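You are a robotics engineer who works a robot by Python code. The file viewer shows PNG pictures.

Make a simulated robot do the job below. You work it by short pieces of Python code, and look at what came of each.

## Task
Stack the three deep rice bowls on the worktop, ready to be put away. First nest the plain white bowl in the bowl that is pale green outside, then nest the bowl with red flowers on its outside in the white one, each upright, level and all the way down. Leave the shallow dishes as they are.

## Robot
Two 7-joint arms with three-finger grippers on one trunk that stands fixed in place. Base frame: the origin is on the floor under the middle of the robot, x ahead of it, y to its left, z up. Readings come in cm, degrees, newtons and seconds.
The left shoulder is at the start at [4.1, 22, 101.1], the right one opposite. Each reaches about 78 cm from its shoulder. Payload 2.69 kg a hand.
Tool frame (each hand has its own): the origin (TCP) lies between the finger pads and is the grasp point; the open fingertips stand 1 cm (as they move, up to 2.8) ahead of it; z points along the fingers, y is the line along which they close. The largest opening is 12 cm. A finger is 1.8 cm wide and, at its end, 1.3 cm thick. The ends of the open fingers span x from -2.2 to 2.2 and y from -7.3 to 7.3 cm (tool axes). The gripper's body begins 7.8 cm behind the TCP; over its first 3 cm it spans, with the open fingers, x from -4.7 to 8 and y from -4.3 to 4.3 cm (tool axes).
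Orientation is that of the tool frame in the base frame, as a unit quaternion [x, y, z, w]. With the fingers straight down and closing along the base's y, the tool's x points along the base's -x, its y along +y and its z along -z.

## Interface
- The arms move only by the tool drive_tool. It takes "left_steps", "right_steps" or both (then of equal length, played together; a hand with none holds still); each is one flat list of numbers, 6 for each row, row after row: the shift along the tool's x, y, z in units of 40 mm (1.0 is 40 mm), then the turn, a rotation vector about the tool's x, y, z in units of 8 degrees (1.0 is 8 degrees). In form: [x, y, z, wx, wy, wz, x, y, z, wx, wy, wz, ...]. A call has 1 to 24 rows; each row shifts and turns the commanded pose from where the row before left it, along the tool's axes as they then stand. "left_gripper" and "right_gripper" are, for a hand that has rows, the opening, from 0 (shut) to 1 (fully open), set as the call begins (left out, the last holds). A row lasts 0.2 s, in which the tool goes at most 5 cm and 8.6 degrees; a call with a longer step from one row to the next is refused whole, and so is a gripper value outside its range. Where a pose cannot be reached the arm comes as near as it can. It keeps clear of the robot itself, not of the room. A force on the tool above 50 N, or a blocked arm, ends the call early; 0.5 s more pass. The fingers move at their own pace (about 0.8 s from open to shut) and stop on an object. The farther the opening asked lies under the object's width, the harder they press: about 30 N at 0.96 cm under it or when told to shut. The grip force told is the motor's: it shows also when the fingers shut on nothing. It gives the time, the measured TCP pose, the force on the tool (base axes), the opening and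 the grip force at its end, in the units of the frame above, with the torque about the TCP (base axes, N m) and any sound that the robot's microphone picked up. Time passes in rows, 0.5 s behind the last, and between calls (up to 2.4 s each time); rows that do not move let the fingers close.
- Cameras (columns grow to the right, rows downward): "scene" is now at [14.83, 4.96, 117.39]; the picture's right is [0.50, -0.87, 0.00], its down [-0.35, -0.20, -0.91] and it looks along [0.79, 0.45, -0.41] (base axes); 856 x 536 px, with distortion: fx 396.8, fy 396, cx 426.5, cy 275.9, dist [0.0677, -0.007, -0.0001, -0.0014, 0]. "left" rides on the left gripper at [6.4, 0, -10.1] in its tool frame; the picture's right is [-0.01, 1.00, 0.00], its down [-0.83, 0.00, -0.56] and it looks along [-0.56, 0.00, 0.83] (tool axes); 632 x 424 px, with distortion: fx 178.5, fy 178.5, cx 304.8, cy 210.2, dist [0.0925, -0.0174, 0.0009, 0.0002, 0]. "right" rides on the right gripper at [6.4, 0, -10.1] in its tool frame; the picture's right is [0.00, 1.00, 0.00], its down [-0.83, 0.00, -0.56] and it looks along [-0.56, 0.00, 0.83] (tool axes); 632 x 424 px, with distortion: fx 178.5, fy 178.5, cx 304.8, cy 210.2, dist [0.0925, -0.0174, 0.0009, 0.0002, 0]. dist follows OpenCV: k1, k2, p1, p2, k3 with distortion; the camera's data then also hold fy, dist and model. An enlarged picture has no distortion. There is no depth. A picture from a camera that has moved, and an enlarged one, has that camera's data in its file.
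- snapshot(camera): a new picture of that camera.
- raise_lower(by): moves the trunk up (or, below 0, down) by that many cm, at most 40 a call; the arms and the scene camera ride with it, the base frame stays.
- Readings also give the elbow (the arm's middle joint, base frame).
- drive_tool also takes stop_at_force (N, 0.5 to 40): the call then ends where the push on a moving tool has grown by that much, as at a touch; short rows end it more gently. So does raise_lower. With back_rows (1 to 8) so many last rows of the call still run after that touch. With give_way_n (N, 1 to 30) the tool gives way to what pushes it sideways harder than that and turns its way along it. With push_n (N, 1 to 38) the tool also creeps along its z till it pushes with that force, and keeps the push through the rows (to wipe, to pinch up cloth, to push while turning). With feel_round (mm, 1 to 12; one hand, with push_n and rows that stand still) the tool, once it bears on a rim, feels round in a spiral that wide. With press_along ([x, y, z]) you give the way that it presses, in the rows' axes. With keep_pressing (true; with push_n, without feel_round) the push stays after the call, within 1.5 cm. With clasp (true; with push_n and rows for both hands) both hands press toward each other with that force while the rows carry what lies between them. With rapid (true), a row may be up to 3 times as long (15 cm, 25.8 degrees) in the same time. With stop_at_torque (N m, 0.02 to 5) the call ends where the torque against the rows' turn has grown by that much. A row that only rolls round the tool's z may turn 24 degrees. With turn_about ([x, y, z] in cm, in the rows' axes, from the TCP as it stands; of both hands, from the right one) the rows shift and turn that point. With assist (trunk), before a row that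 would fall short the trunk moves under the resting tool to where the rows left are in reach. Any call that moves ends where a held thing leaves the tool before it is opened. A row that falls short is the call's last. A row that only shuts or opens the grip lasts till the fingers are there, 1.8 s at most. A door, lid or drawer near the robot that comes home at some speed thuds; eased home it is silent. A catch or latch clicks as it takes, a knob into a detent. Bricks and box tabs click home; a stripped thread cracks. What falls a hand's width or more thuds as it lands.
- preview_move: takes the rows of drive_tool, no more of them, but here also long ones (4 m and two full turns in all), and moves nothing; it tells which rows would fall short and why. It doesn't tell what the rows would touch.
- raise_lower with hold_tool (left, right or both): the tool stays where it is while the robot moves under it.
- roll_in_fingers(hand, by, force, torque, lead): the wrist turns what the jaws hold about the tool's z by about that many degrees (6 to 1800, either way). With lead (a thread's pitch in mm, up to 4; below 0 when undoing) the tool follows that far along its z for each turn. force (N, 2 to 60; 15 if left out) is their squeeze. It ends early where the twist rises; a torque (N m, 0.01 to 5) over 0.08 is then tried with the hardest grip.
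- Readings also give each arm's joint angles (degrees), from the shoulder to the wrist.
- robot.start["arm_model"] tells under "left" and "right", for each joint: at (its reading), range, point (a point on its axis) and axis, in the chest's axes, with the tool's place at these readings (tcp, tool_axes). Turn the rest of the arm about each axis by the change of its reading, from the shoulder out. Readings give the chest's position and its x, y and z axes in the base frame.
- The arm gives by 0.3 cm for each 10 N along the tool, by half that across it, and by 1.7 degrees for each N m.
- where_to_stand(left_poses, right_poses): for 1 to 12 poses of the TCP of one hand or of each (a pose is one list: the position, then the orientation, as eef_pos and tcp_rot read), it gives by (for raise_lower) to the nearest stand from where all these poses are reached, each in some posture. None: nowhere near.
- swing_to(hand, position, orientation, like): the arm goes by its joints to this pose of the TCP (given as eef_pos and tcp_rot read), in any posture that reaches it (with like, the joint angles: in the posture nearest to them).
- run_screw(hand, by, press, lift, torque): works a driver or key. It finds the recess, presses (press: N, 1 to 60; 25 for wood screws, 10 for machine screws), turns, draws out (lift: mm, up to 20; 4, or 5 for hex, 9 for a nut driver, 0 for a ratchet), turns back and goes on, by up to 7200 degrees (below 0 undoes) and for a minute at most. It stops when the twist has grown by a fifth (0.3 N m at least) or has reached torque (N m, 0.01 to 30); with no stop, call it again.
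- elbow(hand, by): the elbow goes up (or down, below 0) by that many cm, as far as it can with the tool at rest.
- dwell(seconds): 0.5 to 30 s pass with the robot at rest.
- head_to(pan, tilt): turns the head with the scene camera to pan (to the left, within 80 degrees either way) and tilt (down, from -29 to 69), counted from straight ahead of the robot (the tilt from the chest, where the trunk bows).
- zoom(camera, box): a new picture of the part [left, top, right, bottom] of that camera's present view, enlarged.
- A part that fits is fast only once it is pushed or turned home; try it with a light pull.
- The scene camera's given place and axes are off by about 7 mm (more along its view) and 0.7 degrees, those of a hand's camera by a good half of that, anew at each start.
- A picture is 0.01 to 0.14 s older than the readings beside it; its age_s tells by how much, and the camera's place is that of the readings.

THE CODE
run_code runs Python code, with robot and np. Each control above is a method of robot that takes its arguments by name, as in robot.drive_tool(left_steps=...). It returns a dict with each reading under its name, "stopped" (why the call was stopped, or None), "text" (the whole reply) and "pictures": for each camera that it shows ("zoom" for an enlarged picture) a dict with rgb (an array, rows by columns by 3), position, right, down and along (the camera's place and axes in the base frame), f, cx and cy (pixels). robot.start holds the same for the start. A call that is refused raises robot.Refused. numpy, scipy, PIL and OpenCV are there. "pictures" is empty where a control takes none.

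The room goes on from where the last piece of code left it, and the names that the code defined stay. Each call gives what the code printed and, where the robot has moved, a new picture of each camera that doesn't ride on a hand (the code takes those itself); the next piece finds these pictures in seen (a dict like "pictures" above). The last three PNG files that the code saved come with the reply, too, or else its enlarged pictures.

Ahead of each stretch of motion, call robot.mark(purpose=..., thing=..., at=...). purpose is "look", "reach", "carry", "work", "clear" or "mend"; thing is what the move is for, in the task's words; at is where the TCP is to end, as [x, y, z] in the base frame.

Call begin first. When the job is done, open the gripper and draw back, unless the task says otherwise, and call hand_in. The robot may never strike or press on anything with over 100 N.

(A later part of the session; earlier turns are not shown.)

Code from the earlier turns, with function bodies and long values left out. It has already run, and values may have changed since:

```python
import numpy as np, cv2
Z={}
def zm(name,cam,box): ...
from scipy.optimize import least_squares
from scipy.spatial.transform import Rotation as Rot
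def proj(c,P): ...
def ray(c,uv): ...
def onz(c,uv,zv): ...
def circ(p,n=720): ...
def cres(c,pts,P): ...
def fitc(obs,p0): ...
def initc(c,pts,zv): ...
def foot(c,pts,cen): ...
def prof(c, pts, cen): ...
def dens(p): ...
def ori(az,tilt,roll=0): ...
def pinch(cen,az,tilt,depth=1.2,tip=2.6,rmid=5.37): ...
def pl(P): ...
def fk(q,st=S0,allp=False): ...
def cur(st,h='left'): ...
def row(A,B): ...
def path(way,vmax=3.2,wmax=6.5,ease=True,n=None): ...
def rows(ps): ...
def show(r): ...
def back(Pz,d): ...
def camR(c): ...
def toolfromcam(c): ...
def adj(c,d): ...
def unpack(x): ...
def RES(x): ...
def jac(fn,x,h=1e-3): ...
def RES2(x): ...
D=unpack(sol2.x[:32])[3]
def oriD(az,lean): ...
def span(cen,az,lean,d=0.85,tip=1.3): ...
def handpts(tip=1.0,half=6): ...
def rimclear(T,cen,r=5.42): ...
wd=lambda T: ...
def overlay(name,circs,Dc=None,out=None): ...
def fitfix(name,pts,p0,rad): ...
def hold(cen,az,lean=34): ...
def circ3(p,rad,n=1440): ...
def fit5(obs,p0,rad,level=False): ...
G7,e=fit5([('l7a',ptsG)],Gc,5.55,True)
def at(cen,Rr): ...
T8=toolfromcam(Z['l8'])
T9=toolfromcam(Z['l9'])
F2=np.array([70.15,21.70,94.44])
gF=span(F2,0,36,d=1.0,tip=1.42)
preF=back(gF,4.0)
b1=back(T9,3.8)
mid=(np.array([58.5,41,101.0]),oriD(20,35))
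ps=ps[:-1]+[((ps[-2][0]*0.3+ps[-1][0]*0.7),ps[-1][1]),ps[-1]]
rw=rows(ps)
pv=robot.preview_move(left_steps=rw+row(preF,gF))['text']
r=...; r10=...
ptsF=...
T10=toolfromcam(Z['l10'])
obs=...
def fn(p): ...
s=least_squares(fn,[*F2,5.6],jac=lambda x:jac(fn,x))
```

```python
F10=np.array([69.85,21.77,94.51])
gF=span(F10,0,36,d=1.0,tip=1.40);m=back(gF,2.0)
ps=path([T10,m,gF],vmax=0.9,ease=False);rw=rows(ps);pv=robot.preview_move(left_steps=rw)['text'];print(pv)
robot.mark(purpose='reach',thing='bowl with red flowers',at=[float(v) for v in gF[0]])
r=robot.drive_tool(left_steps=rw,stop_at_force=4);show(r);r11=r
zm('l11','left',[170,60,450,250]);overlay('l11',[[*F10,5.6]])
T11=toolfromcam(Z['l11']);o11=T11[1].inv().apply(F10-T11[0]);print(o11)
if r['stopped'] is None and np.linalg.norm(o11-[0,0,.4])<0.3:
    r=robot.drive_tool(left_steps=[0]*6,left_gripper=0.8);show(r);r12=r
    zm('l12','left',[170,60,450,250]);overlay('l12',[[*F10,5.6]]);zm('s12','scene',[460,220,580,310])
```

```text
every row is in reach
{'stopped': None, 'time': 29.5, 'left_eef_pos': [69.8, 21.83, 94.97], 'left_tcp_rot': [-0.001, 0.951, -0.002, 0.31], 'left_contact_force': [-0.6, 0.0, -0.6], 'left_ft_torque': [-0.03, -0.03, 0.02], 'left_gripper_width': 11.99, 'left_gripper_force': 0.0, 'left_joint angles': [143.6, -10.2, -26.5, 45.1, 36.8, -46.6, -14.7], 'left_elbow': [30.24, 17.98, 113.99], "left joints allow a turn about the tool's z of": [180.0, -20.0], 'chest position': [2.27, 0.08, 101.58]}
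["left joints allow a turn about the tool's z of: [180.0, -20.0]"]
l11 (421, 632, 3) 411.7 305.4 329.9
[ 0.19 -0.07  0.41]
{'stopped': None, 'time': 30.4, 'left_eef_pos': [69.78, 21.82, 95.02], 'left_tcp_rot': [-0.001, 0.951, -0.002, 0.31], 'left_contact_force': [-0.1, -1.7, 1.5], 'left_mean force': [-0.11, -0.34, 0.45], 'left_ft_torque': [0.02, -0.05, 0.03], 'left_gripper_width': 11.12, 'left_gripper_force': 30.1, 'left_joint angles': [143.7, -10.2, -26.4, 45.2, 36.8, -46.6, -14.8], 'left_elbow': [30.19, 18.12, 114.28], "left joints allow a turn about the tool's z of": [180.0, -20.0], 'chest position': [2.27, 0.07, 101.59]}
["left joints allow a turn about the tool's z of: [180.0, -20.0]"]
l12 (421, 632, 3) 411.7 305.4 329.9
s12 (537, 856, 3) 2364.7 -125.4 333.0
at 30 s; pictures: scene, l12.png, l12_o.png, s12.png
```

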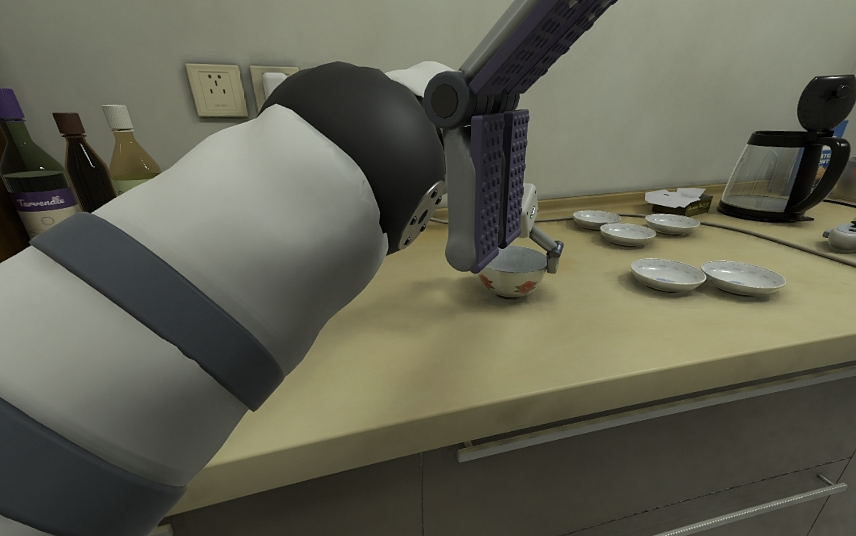

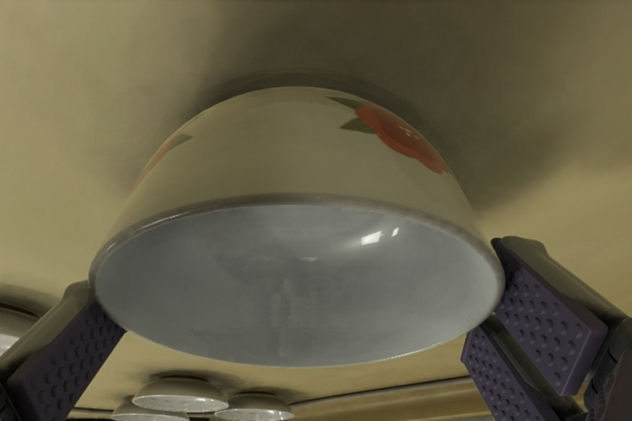

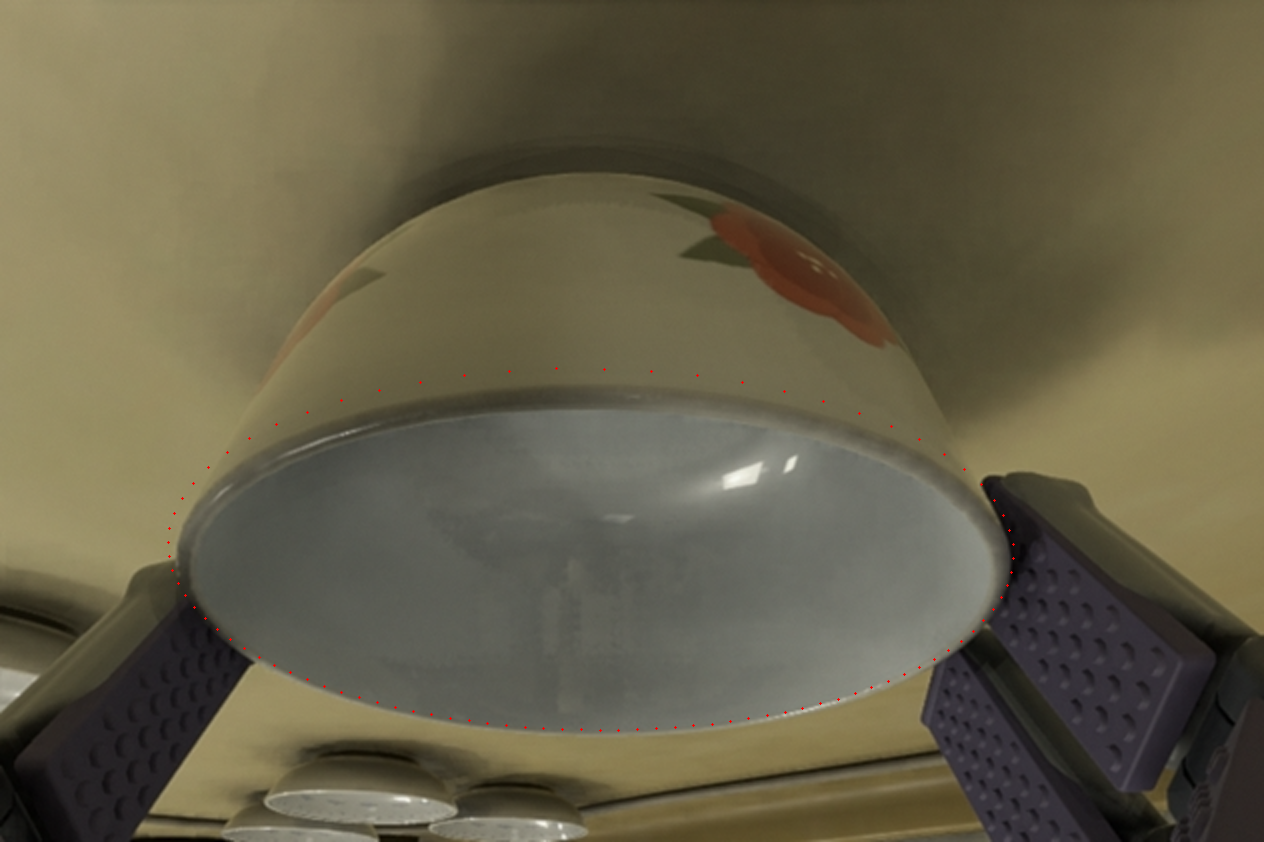

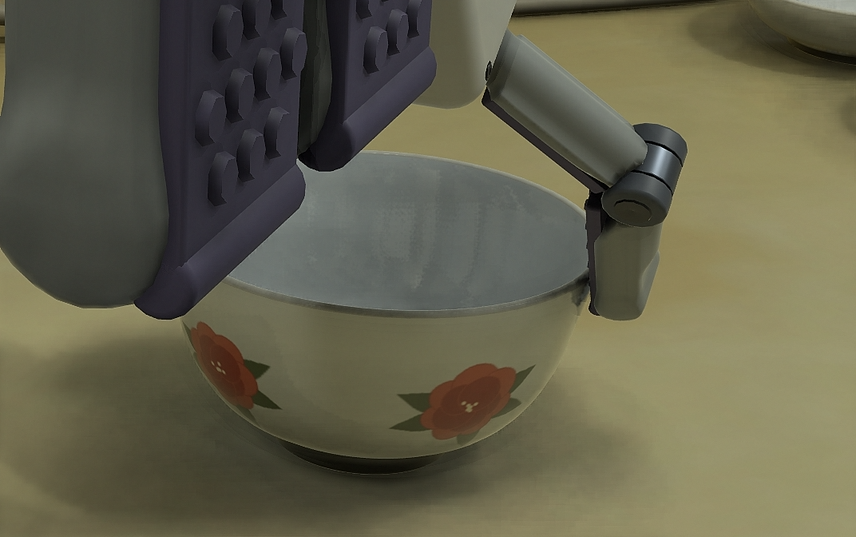

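```python
T12=toolfromcam(Z['l12'])
pts12=np.array([(176,555),(195,503),(260,452),(360,414),(480,391),(600,384),(740,394),(870,426),(960,472),(1000,517),(1011,560),(985,620),(900,677),(790,714),(680,731),(590,735),(450,723),(330,691),(250,653),(195,605)])/2-0.25
F12,e=fit5([('l12',pts12)],F10,5.58,True);offF=T12[1].inv().apply(F12-T12[0]);print(F12,e,offF)
nF=T12[1].inv().apply([0,0,1])
dR=oriD(0,36).inv()*T12[1]
def holdF(cen,az):
    Rr=Rot.from_euler('z',az,degrees=True)*T12[1];return (np.array(cen)-Rr.apply(offF),Rr)
Wc=np.array([52.30,61.28,95.4])
way=[T12,holdF(F12+[-.3,.3,2.6],1),holdF(F12+[-3.0,6,6.4],8),holdF([60.5,44,102.9],26),holdF(Wc+[0,0,7.3],42)]
ps=path(way,vmax=3.2,wmax=6);rw=rows(ps);print(len(ps)-1,[round(float(wd(q)),1) for q in ps])
for q in ps:
    cc=q[0]+q[1].apply(offF);print(np.round([np.linalg.norm((cc-Wc)[:2]),cc[2]-Wc[2]],1),end=' ')
pv=robot.preview_move(left_steps=rw)['text'];print(pv)
if 'every row' in pv:
    robot.mark(purpose='carry',thing='bowl with red flowers',at=[float(v) for v in holdF(Wc+[0,0,1.8],42)[0]])
    r=robot.drive_tool(left_steps=rw[:12]);show(r)
    if r['stopped'] is None and abs(r['left_gripper_width']-11.12)<0.15:
        r=robot.drive_tool(left_steps=rw[12:]);show(r)
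    r13=r
    zm('l13','left',[150,0,470,240]);zm('s13','scene',[160,170,340,300]);zm('l13a','left',[215,35,400,165])
    T13=toolfromcam(Z['l13']);F13=T13[0]+T13[1].apply(offF)
    overlay('l13',[[*Wc,5.55],[*F13,5.58]]);overlay('l13a',[[*Wc,5.55]])
```

```text
[69.95 21.82 94.56] 2.43 [0.1  0.   0.47]
17 [53.9, 54.1, 54.2, 53.8, 53.2, 52.6, 52.2, 51.8, 51.6, 51.5, 51.4, 51.4, 51.4, 51.6, 51.9, 52.3, 52.6, 52.8]
[43.2 -0.8] [43.1  0.3] [42.6  2.3] [40.2  4.2] [37.   5.4] [34.1  6. ] [31.1  6.6] [28.1  7. ] [24.9  7.3] [21.8  7.4] [18.7  7.5] [15.7  7.5] [12.6  7.5] [9.5 7.5] [6.5 7.4] [3.4 7.4] [1.1 7.3] [0.  7.3] every row is in reach
{'stopped': None, 'time': 31.3, 'left_eef_pos': [69.32, 22.22, 97.99], 'left_tcp_rot': [-0.016, 0.95, 0.004, 0.311], 'left_contact_force': [0.3, -0.5, -2.0], 'left_ft_torque': [0.02, 0.04, -0.03], 'left_gripper_width': 11.12, 'left_gripper_force': 29.8, 'left_joint angles': [145.7, -10.1, -28.1, 42.7, 35.4, -50.8, -11.5], 'left_elbow': [29.44, 18.2, 114.96], "left joints allow a turn about the tool's z of": [180.0, -20.0], 'chest position': [2.3, 0.08, 101.58]}
["left joints allow a turn about the tool's z of: [180.0, -20.0]"]
{'stopped': None, 'time': 34.7, 'left_eef_pos': [52.22, 61.32, 103.07], 'left_tcp_rot': [-0.34, 0.888, 0.111, 0.29], 'left_contact_force': [0.1, -0.7, -2.8], 'left_ft_torque': [-0.02, -0.01, 0.02], 'left_gripper_width': 11.12, 'left_gripper_force': 29.8, 'left_joint angles': [157.8, 17.6, -49.8, 51.1, 28.1, -51.8, -9.1], 'left_elbow': [24.13, 33.0, 119.32], "left joints allow a turn about the tool's z of": [190.0, -190.0], 'chest position': [2.26, -0.05, 101.85]}
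["left joints allow a turn about the tool's z of: [190.0, -190.0]"]
l13 (421, 632, 3) 335.8 307.6 365.3
s13 (537, 856, 3) 1646.7 1142.4 436.6
l13a (421, 632, 3) 623.1 307.1 574.9
at 35 s; pictures: scene, l13a.png, l13_o.png, l13a_o.png
```

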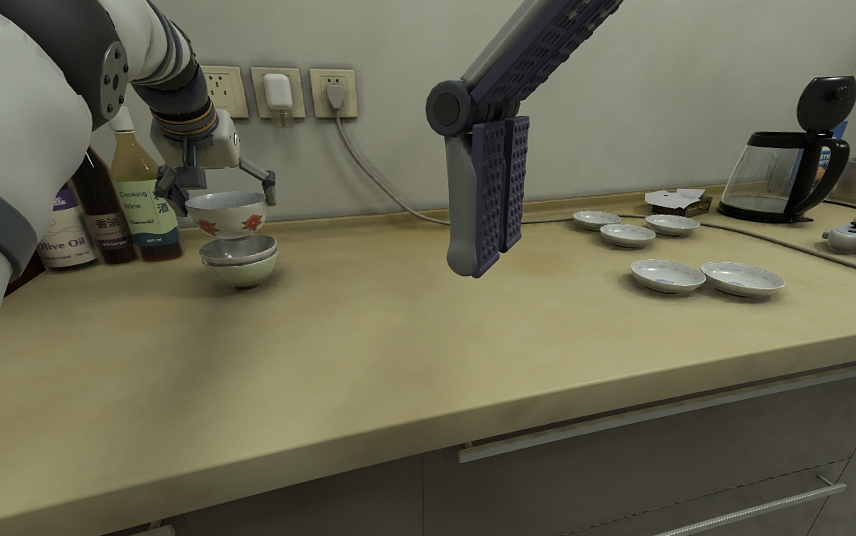

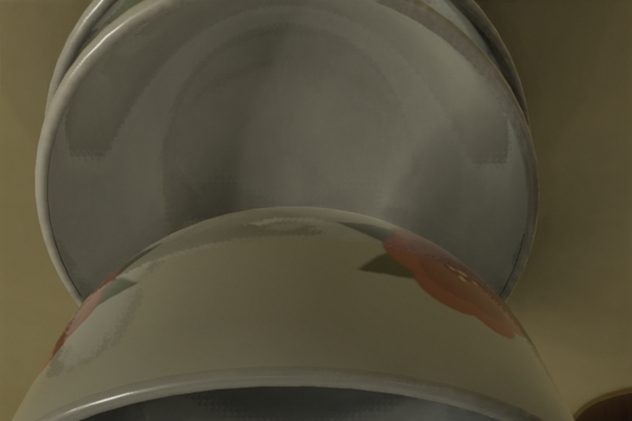

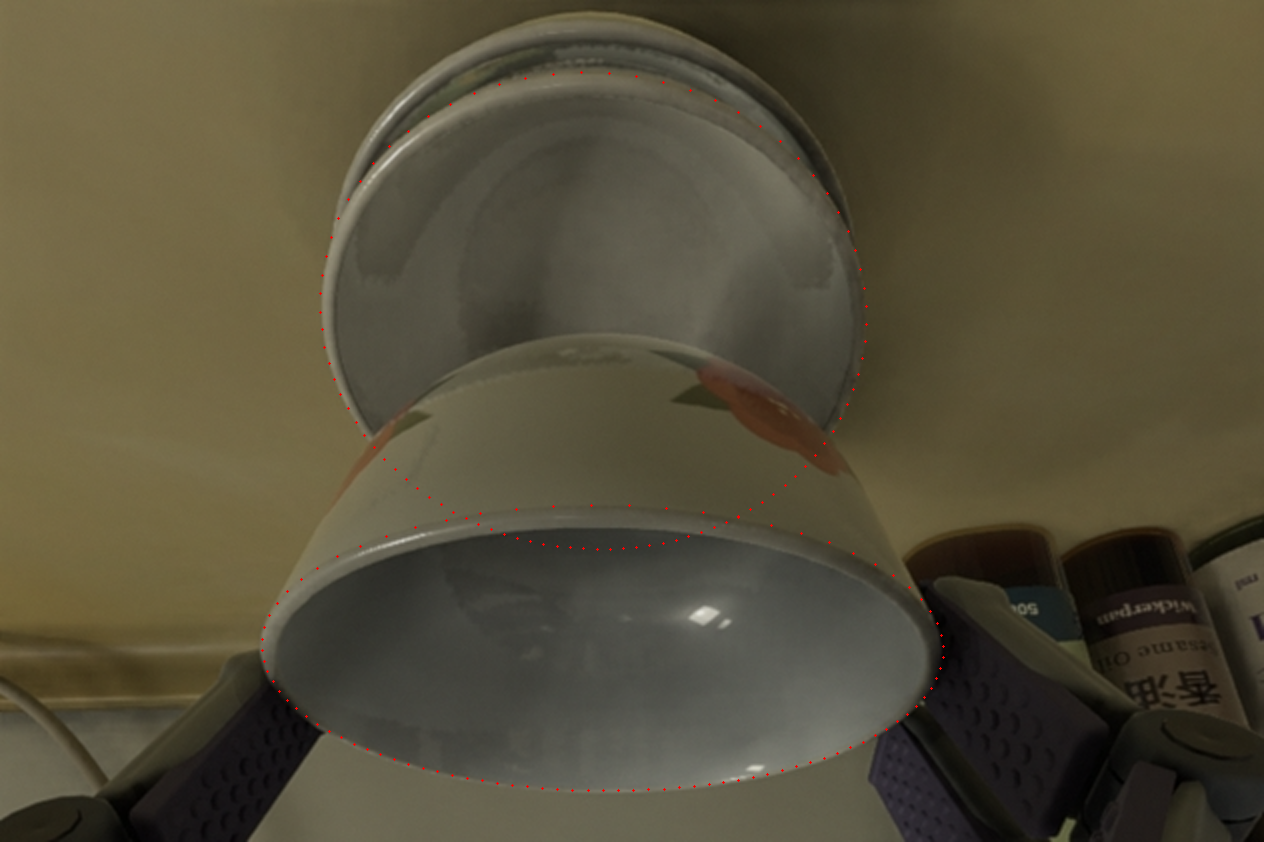

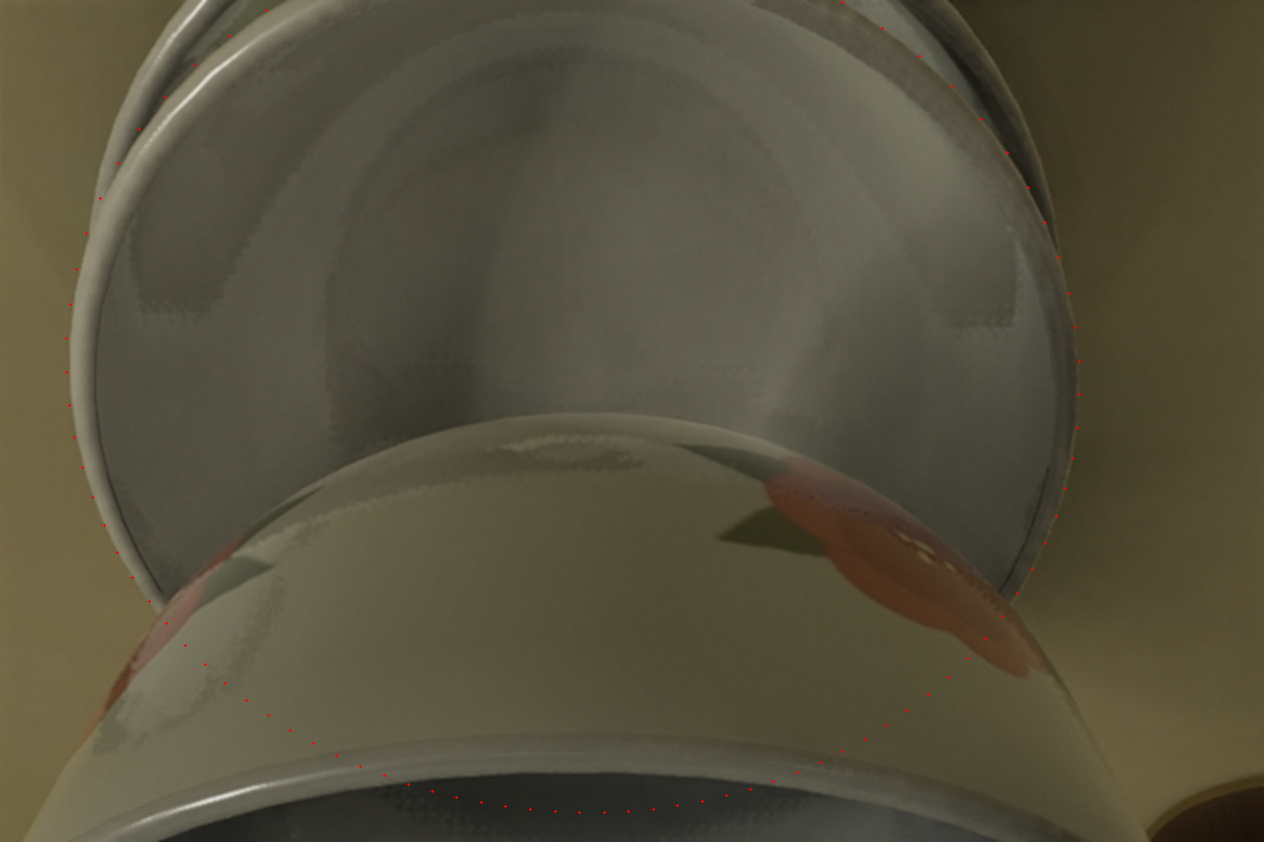

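```python
ptsW=np.array([(160,610),(105,520),(70,375),(85,255),(130,152),(200,65),(280,6),(850,10),(940,80),(1015,170),(1062,275),(1078,385),(1060,505),(1015,600)])/2-.25
W13,e=fit5([('l13a',ptsW)],Wc,5.55,True);print(W13,e,F13,W13-F13,'normal',T13[1].apply(nF))
Wt=(W13+Wc)/2
n_=T13[1].apply(nF);Rp=Rot.from_rotvec(np.cross(n_,[0,0,1]))*T13[1]
def atF(cen): return (np.array(cen)-Rp.apply(offF),Rp)
hs=[6.4,5.4,4.4,3.6,3.1]+list(np.arange(2.85,1.0,-0.12))
ps=[T13]+[atF(Wt+[0,0,h]+(F13-Wt)*[1,1,0]*max(0,(h-4.4)/2.9)) for h in hs];rw=rows(ps);print(len(ps)-1)
robot.mark(purpose='carry',thing='bowl with red flowers',at=[float(v) for v in atF(Wt+[0,0,1.8])[0]])
r=robot.drive_tool(left_steps=rw,stop_at_force=3.5);show(r);r14=r
zm('l14','left',[170,50,450,240]);zm('s14','scene',[175,200,305,300]);zm('r14','right',[520,205,632,305])
T14=toolfromcam(Z['l14']);print(T14[0]+T14[1].apply(offF)-Wt)
```

```text
[52.33 61.32 95.35] 0.85 [ 52.24  61.53 102.72] [ 0.09 -0.21 -7.36] normal [ 0. -0.  1.]
21
{'stopped': "stopped in row 14 (left hand): the force on the tool changed by as much as was asked; the commanded pose now lies on the row's line, as far along as the tool got", 'time': 38.8, 'left_eef_pos': [52.37, 60.94, 98.06], 'left_tcp_rot': [-0.34, 0.888, 0.112, 0.291], 'left_contact_force': [-0.2, 0.9, 0.9], 'left_ft_torque': [0.01, -0.03, 0.03], 'left_gripper_width': 11.12, 'left_gripper_force': 29.5, 'left_joint angles': [156.8, 16.7, -46.5, 61.1, 29.3, -41.3, -11.8], 'left_elbow': [24.58, 32.08, 119.26], "left joints allow a turn about the tool's z of": [200.0, -200.0], 'chest position': [2.23, -0.05, 101.85]}
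["left joints allow a turn about the tool's z of: [200.0, -200.0]", "stopped in row 14 (left hand): the force on the tool changed by as much as was asked; the commanded pose now lies on the row's line, as far along as the tool got"]
l14 (421, 632, 3) 414.2 305.4 352.2
s14 (537, 856, 3) 2143.8 1414.1 406.9
r14 (421, 632, 3) 825.4 -760.8 23.1
[ 0.06 -0.17  2.39]
at 39 s; pictures: scene, l14.png, s14.png, r14.png
```

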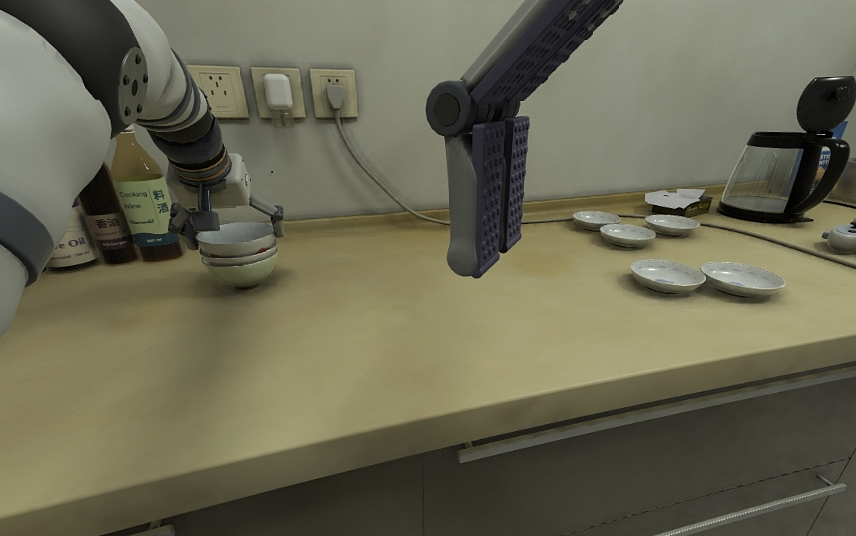

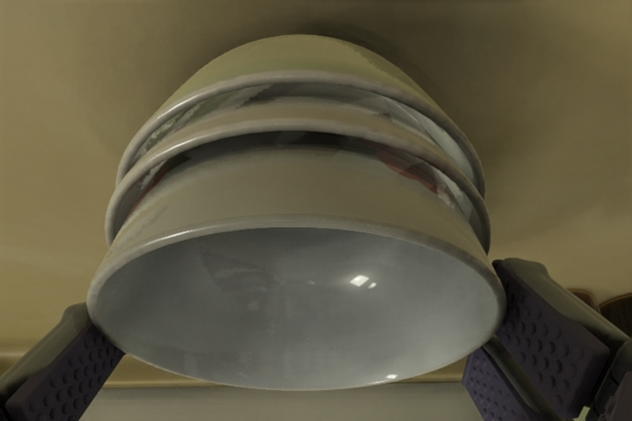

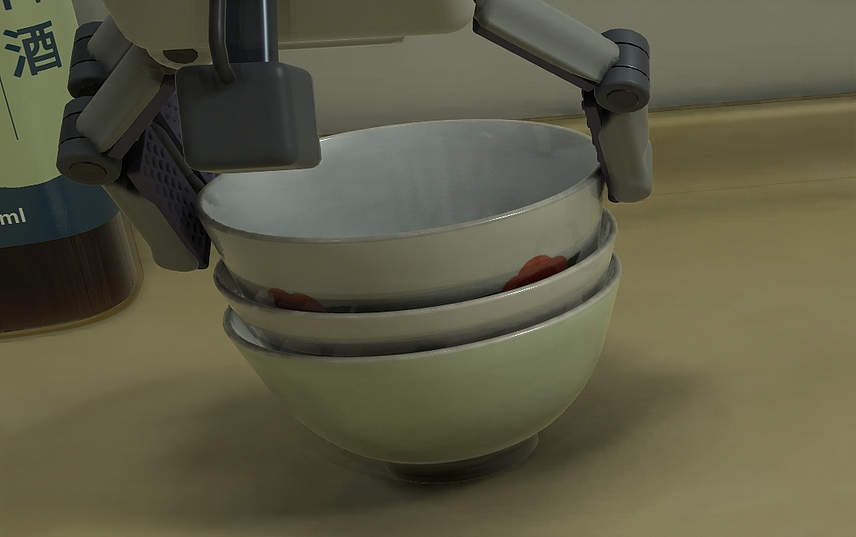

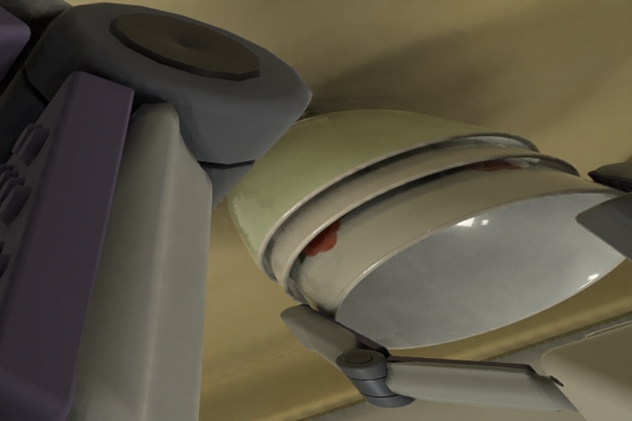

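```python
robot.mark(purpose='clear',thing='bowl with red flowers',at=[float(v) for v in back(T14,8)[0]])
r=robot.drive_tool(left_steps=[0]*6,left_gripper=1.0);show(r);r15=r
zm('l15','left',[170,50,450,240]);zm('s15','scene',[175,200,305,300]);zm('r15','right',[520,205,632,305])
T15=toolfromcam(Z['l15'])
```

```text
{'stopped': None, 'time': 39.5, 'left_eef_pos': [52.39, 60.81, 98.03], 'left_tcp_rot': [-0.342, 0.887, 0.108, 0.29], 'left_contact_force': [0.6, 0.2, 0.5], 'left_mean force': [-0.64, 0.69, 0.21], 'left_ft_torque': [0.0, 0.0, 0.01], 'left_gripper_width': 11.99, 'left_gripper_force': 0.0, 'left_joint angles': [157.0, 16.8, -46.3, 61.0, 29.4, -41.5, -11.8], 'left_elbow': [24.84, 32.52, 119.21], "left joints allow a turn about the tool's z of": [200.0, -200.0], 'chest position': [2.24, -0.05, 101.85]}
["left joints allow a turn about the tool's z of: [200.0, -200.0]"]
l15 (421, 632, 3) 414.2 305.4 352.2
s15 (537, 856, 3) 2143.8 1414.1 406.9
r15 (421, 632, 3) 825.4 -760.8 23.1
at 40 s; pictures: scene, l15.png, s15.png, r15.png
```

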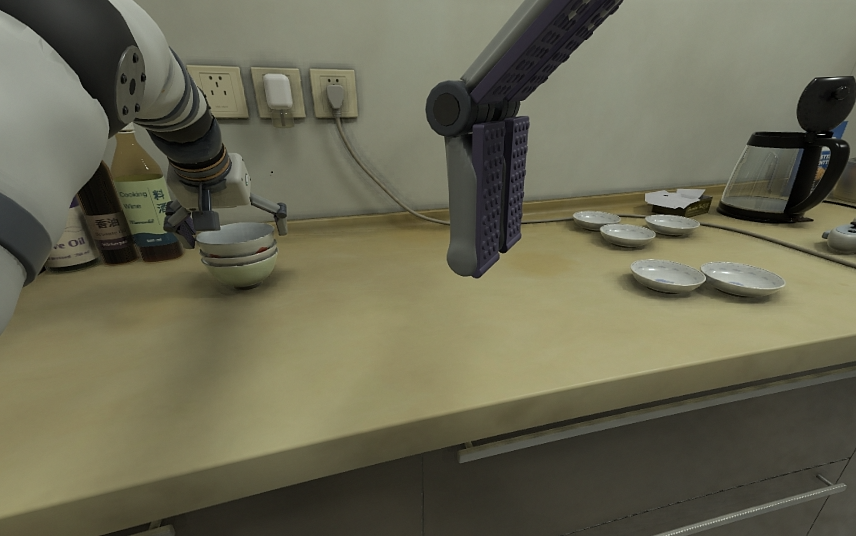

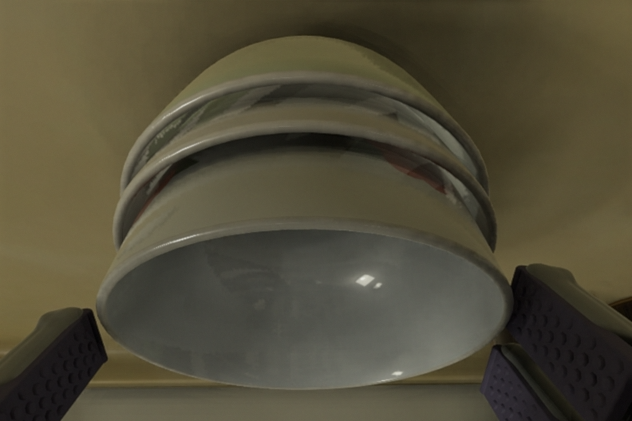

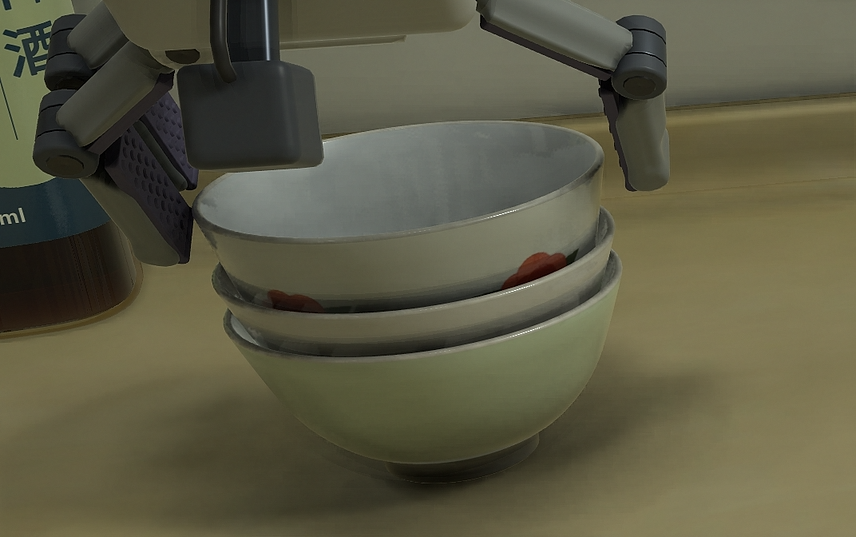

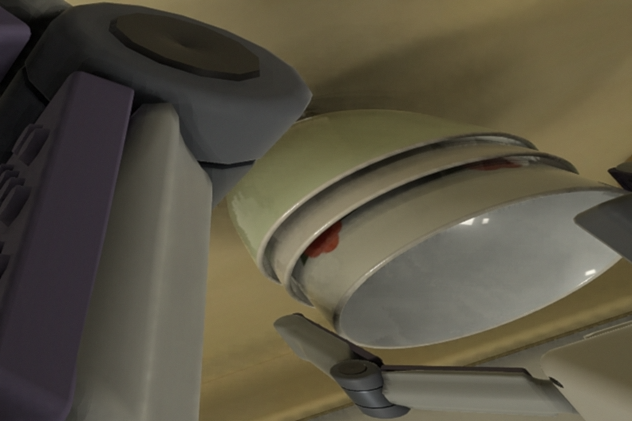

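```python
oFt=[('l15',[(96,306),(112,271),(160,241),(230,222),(305,215),(385,221),(455,243),(500,272),(513,300),(495,335),(450,363),(390,381),(310,390),(230,384),(170,369),(120,343)]),
('s15',[(193,209),(205,188),(225,174),(330,137),(400,125),(480,120),(550,125),(592,138),(604,156),(580,184),(520,212),(440,233),(340,244),(260,241),(210,229)])]
oWt=[('l15',[(112,228),(122,193),(165,156),(230,129),(305,119),(380,127),(445,155),(485,193),(497,230)]),
('s15',[(211,279),(225,299),(280,312),(350,316),(430,309),(510,290),(570,266),(605,243),(614,226),(603,208)])]
oGt=[('l15',[(121,180),(135,143),(175,107),(235,81),(305,71),(375,79),(435,107),(475,147),(489,185)]),
('s15',[(223,320),(238,344),(290,358),(360,362),(440,354),(520,333),(580,307),(614,282),(622,264),(612,251)])]
res={}
for n,o,p0,rad in(('G',oGt,G7,5.57),('W',oWt,Wt,5.55),('F',oFt,Wt+[0,0,2.35],5.58)):
    res[n]=fit5(o,p0,rad);print(n,res[n],'hand only',fit5(o[:1],p0,rad,True),'scene only',fit5(o[1:],p0,rad,True))
print(T15[1].inv().apply(fit5(oFt[:1],Wt+[0,0,2.35],5.58,True)[0]-T15[0]))
```

```text
G (array([52.59, 61.2 , 94.01, -0.64, -0.24]), 1.63) hand only (array([52.58, 61.21, 94.05]), 2.0) scene only (array([52.54, 61.37, 93.93]), 0.54)
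W (array([52.54, 61.17, 95.41, -0.39, -0.69]), 1.76) hand only (array([52.53, 61.17, 95.4 ]), 2.72) scene only (array([52.35, 61.09, 95.42]), 0.37)
F (array([52.55, 61.2 , 97.61, -0.48, -0.66]), 1.44) hand only (array([52.53, 61.19, 97.62]), 3.58) scene only (array([52.25, 60.88, 97.65]), 0.57)
[0.03 0.18 0.53]
at 40 s; pictures: none, as the robot has not moved
```

```python
steps=[[0,.12,-.7],[0,.04,-1.6],[0,0,-2.8],[0,0,-3.2],[0,0,-3.0],[0,0,-2.0],[0,0,-.8]]
rw=[float(v) for s_ in steps for v in list(np.array(s_)/4)+[0,0,0]]
end=T15[0]+T15[1].apply(np.sum(steps,0));pv=robot.preview_move(left_steps=rw)['text'];print(pv,end)
if 'every row' in pv:
    robot.mark(purpose='clear',thing='stack of three bowls',at=[float(v) for v in end])
    r=robot.drive_tool(left_steps=rw);show(r)
    zm('s16','scene',[175,200,305,300]);zm('l16','left',[240,110,370,215]);zm('r16','right',[520,205,632,305])
```

```text
every row is in reach [ 46.1   55.48 109.46]
{'stopped': None, 'time': 41.4, 'left_eef_pos': [45.84, 55.5, 109.33], 'left_tcp_rot': [-0.342, 0.887, 0.109, 0.292], 'left_contact_force': [0.3, 0.0, -0.2], 'left_ft_torque': [-0.01, -0.02, 0.0], 'left_gripper_width': 11.99, 'left_gripper_force': 0.1, 'left_joint angles': [169.7, 0.8, -60.8, 73.7, 38.4, -54.3, -18.9], 'left_elbow': [20.67, 24.96, 125.11], "left joints allow a turn about the tool's z of": [150.0, -200.0], 'chest position': [2.24, -0.05, 101.85]}
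["left joints allow a turn about the tool's z of: [150.0, -200.0]"]
s16 (537, 856, 3) 2143.8 1414.1 406.9
l16 (421, 632, 3) 733.0 315.1 401.5
r16 (421, 632, 3) 825.4 -760.8 23.1
at 41 s; pictures: scene, s16.png, l16.png, r16.png
```

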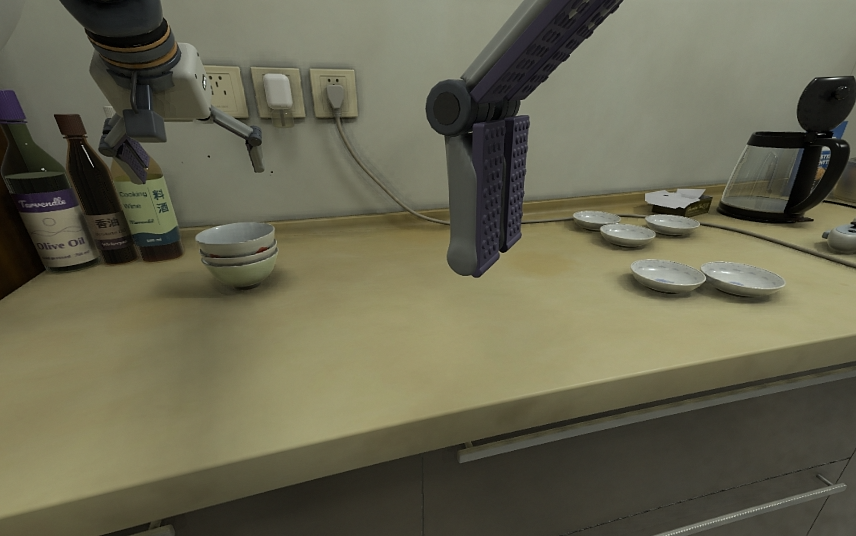

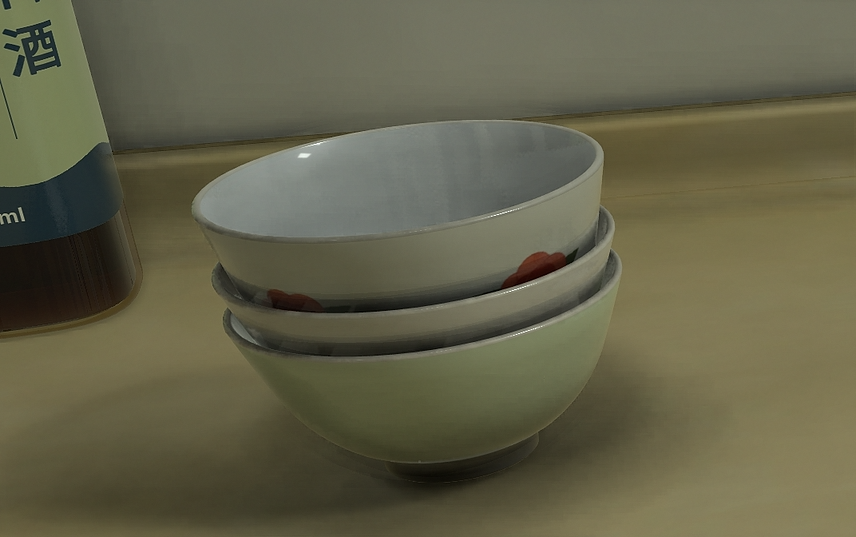

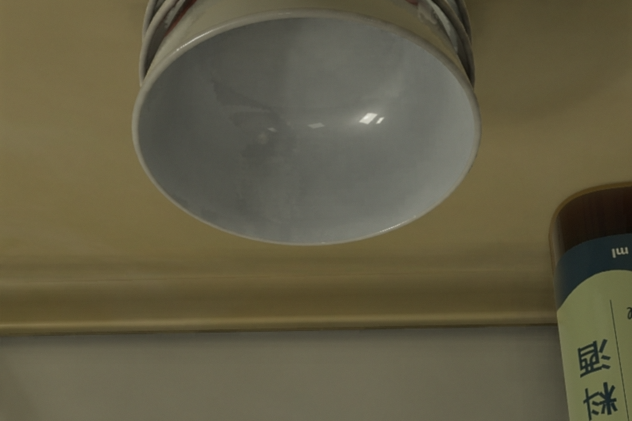

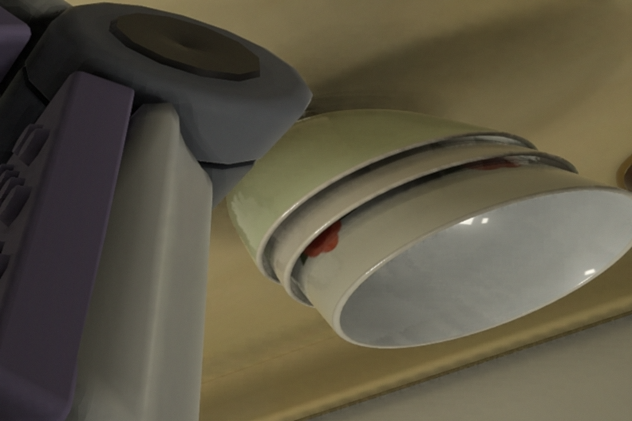

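Request:
hand_in()

```text
Handed in.
```

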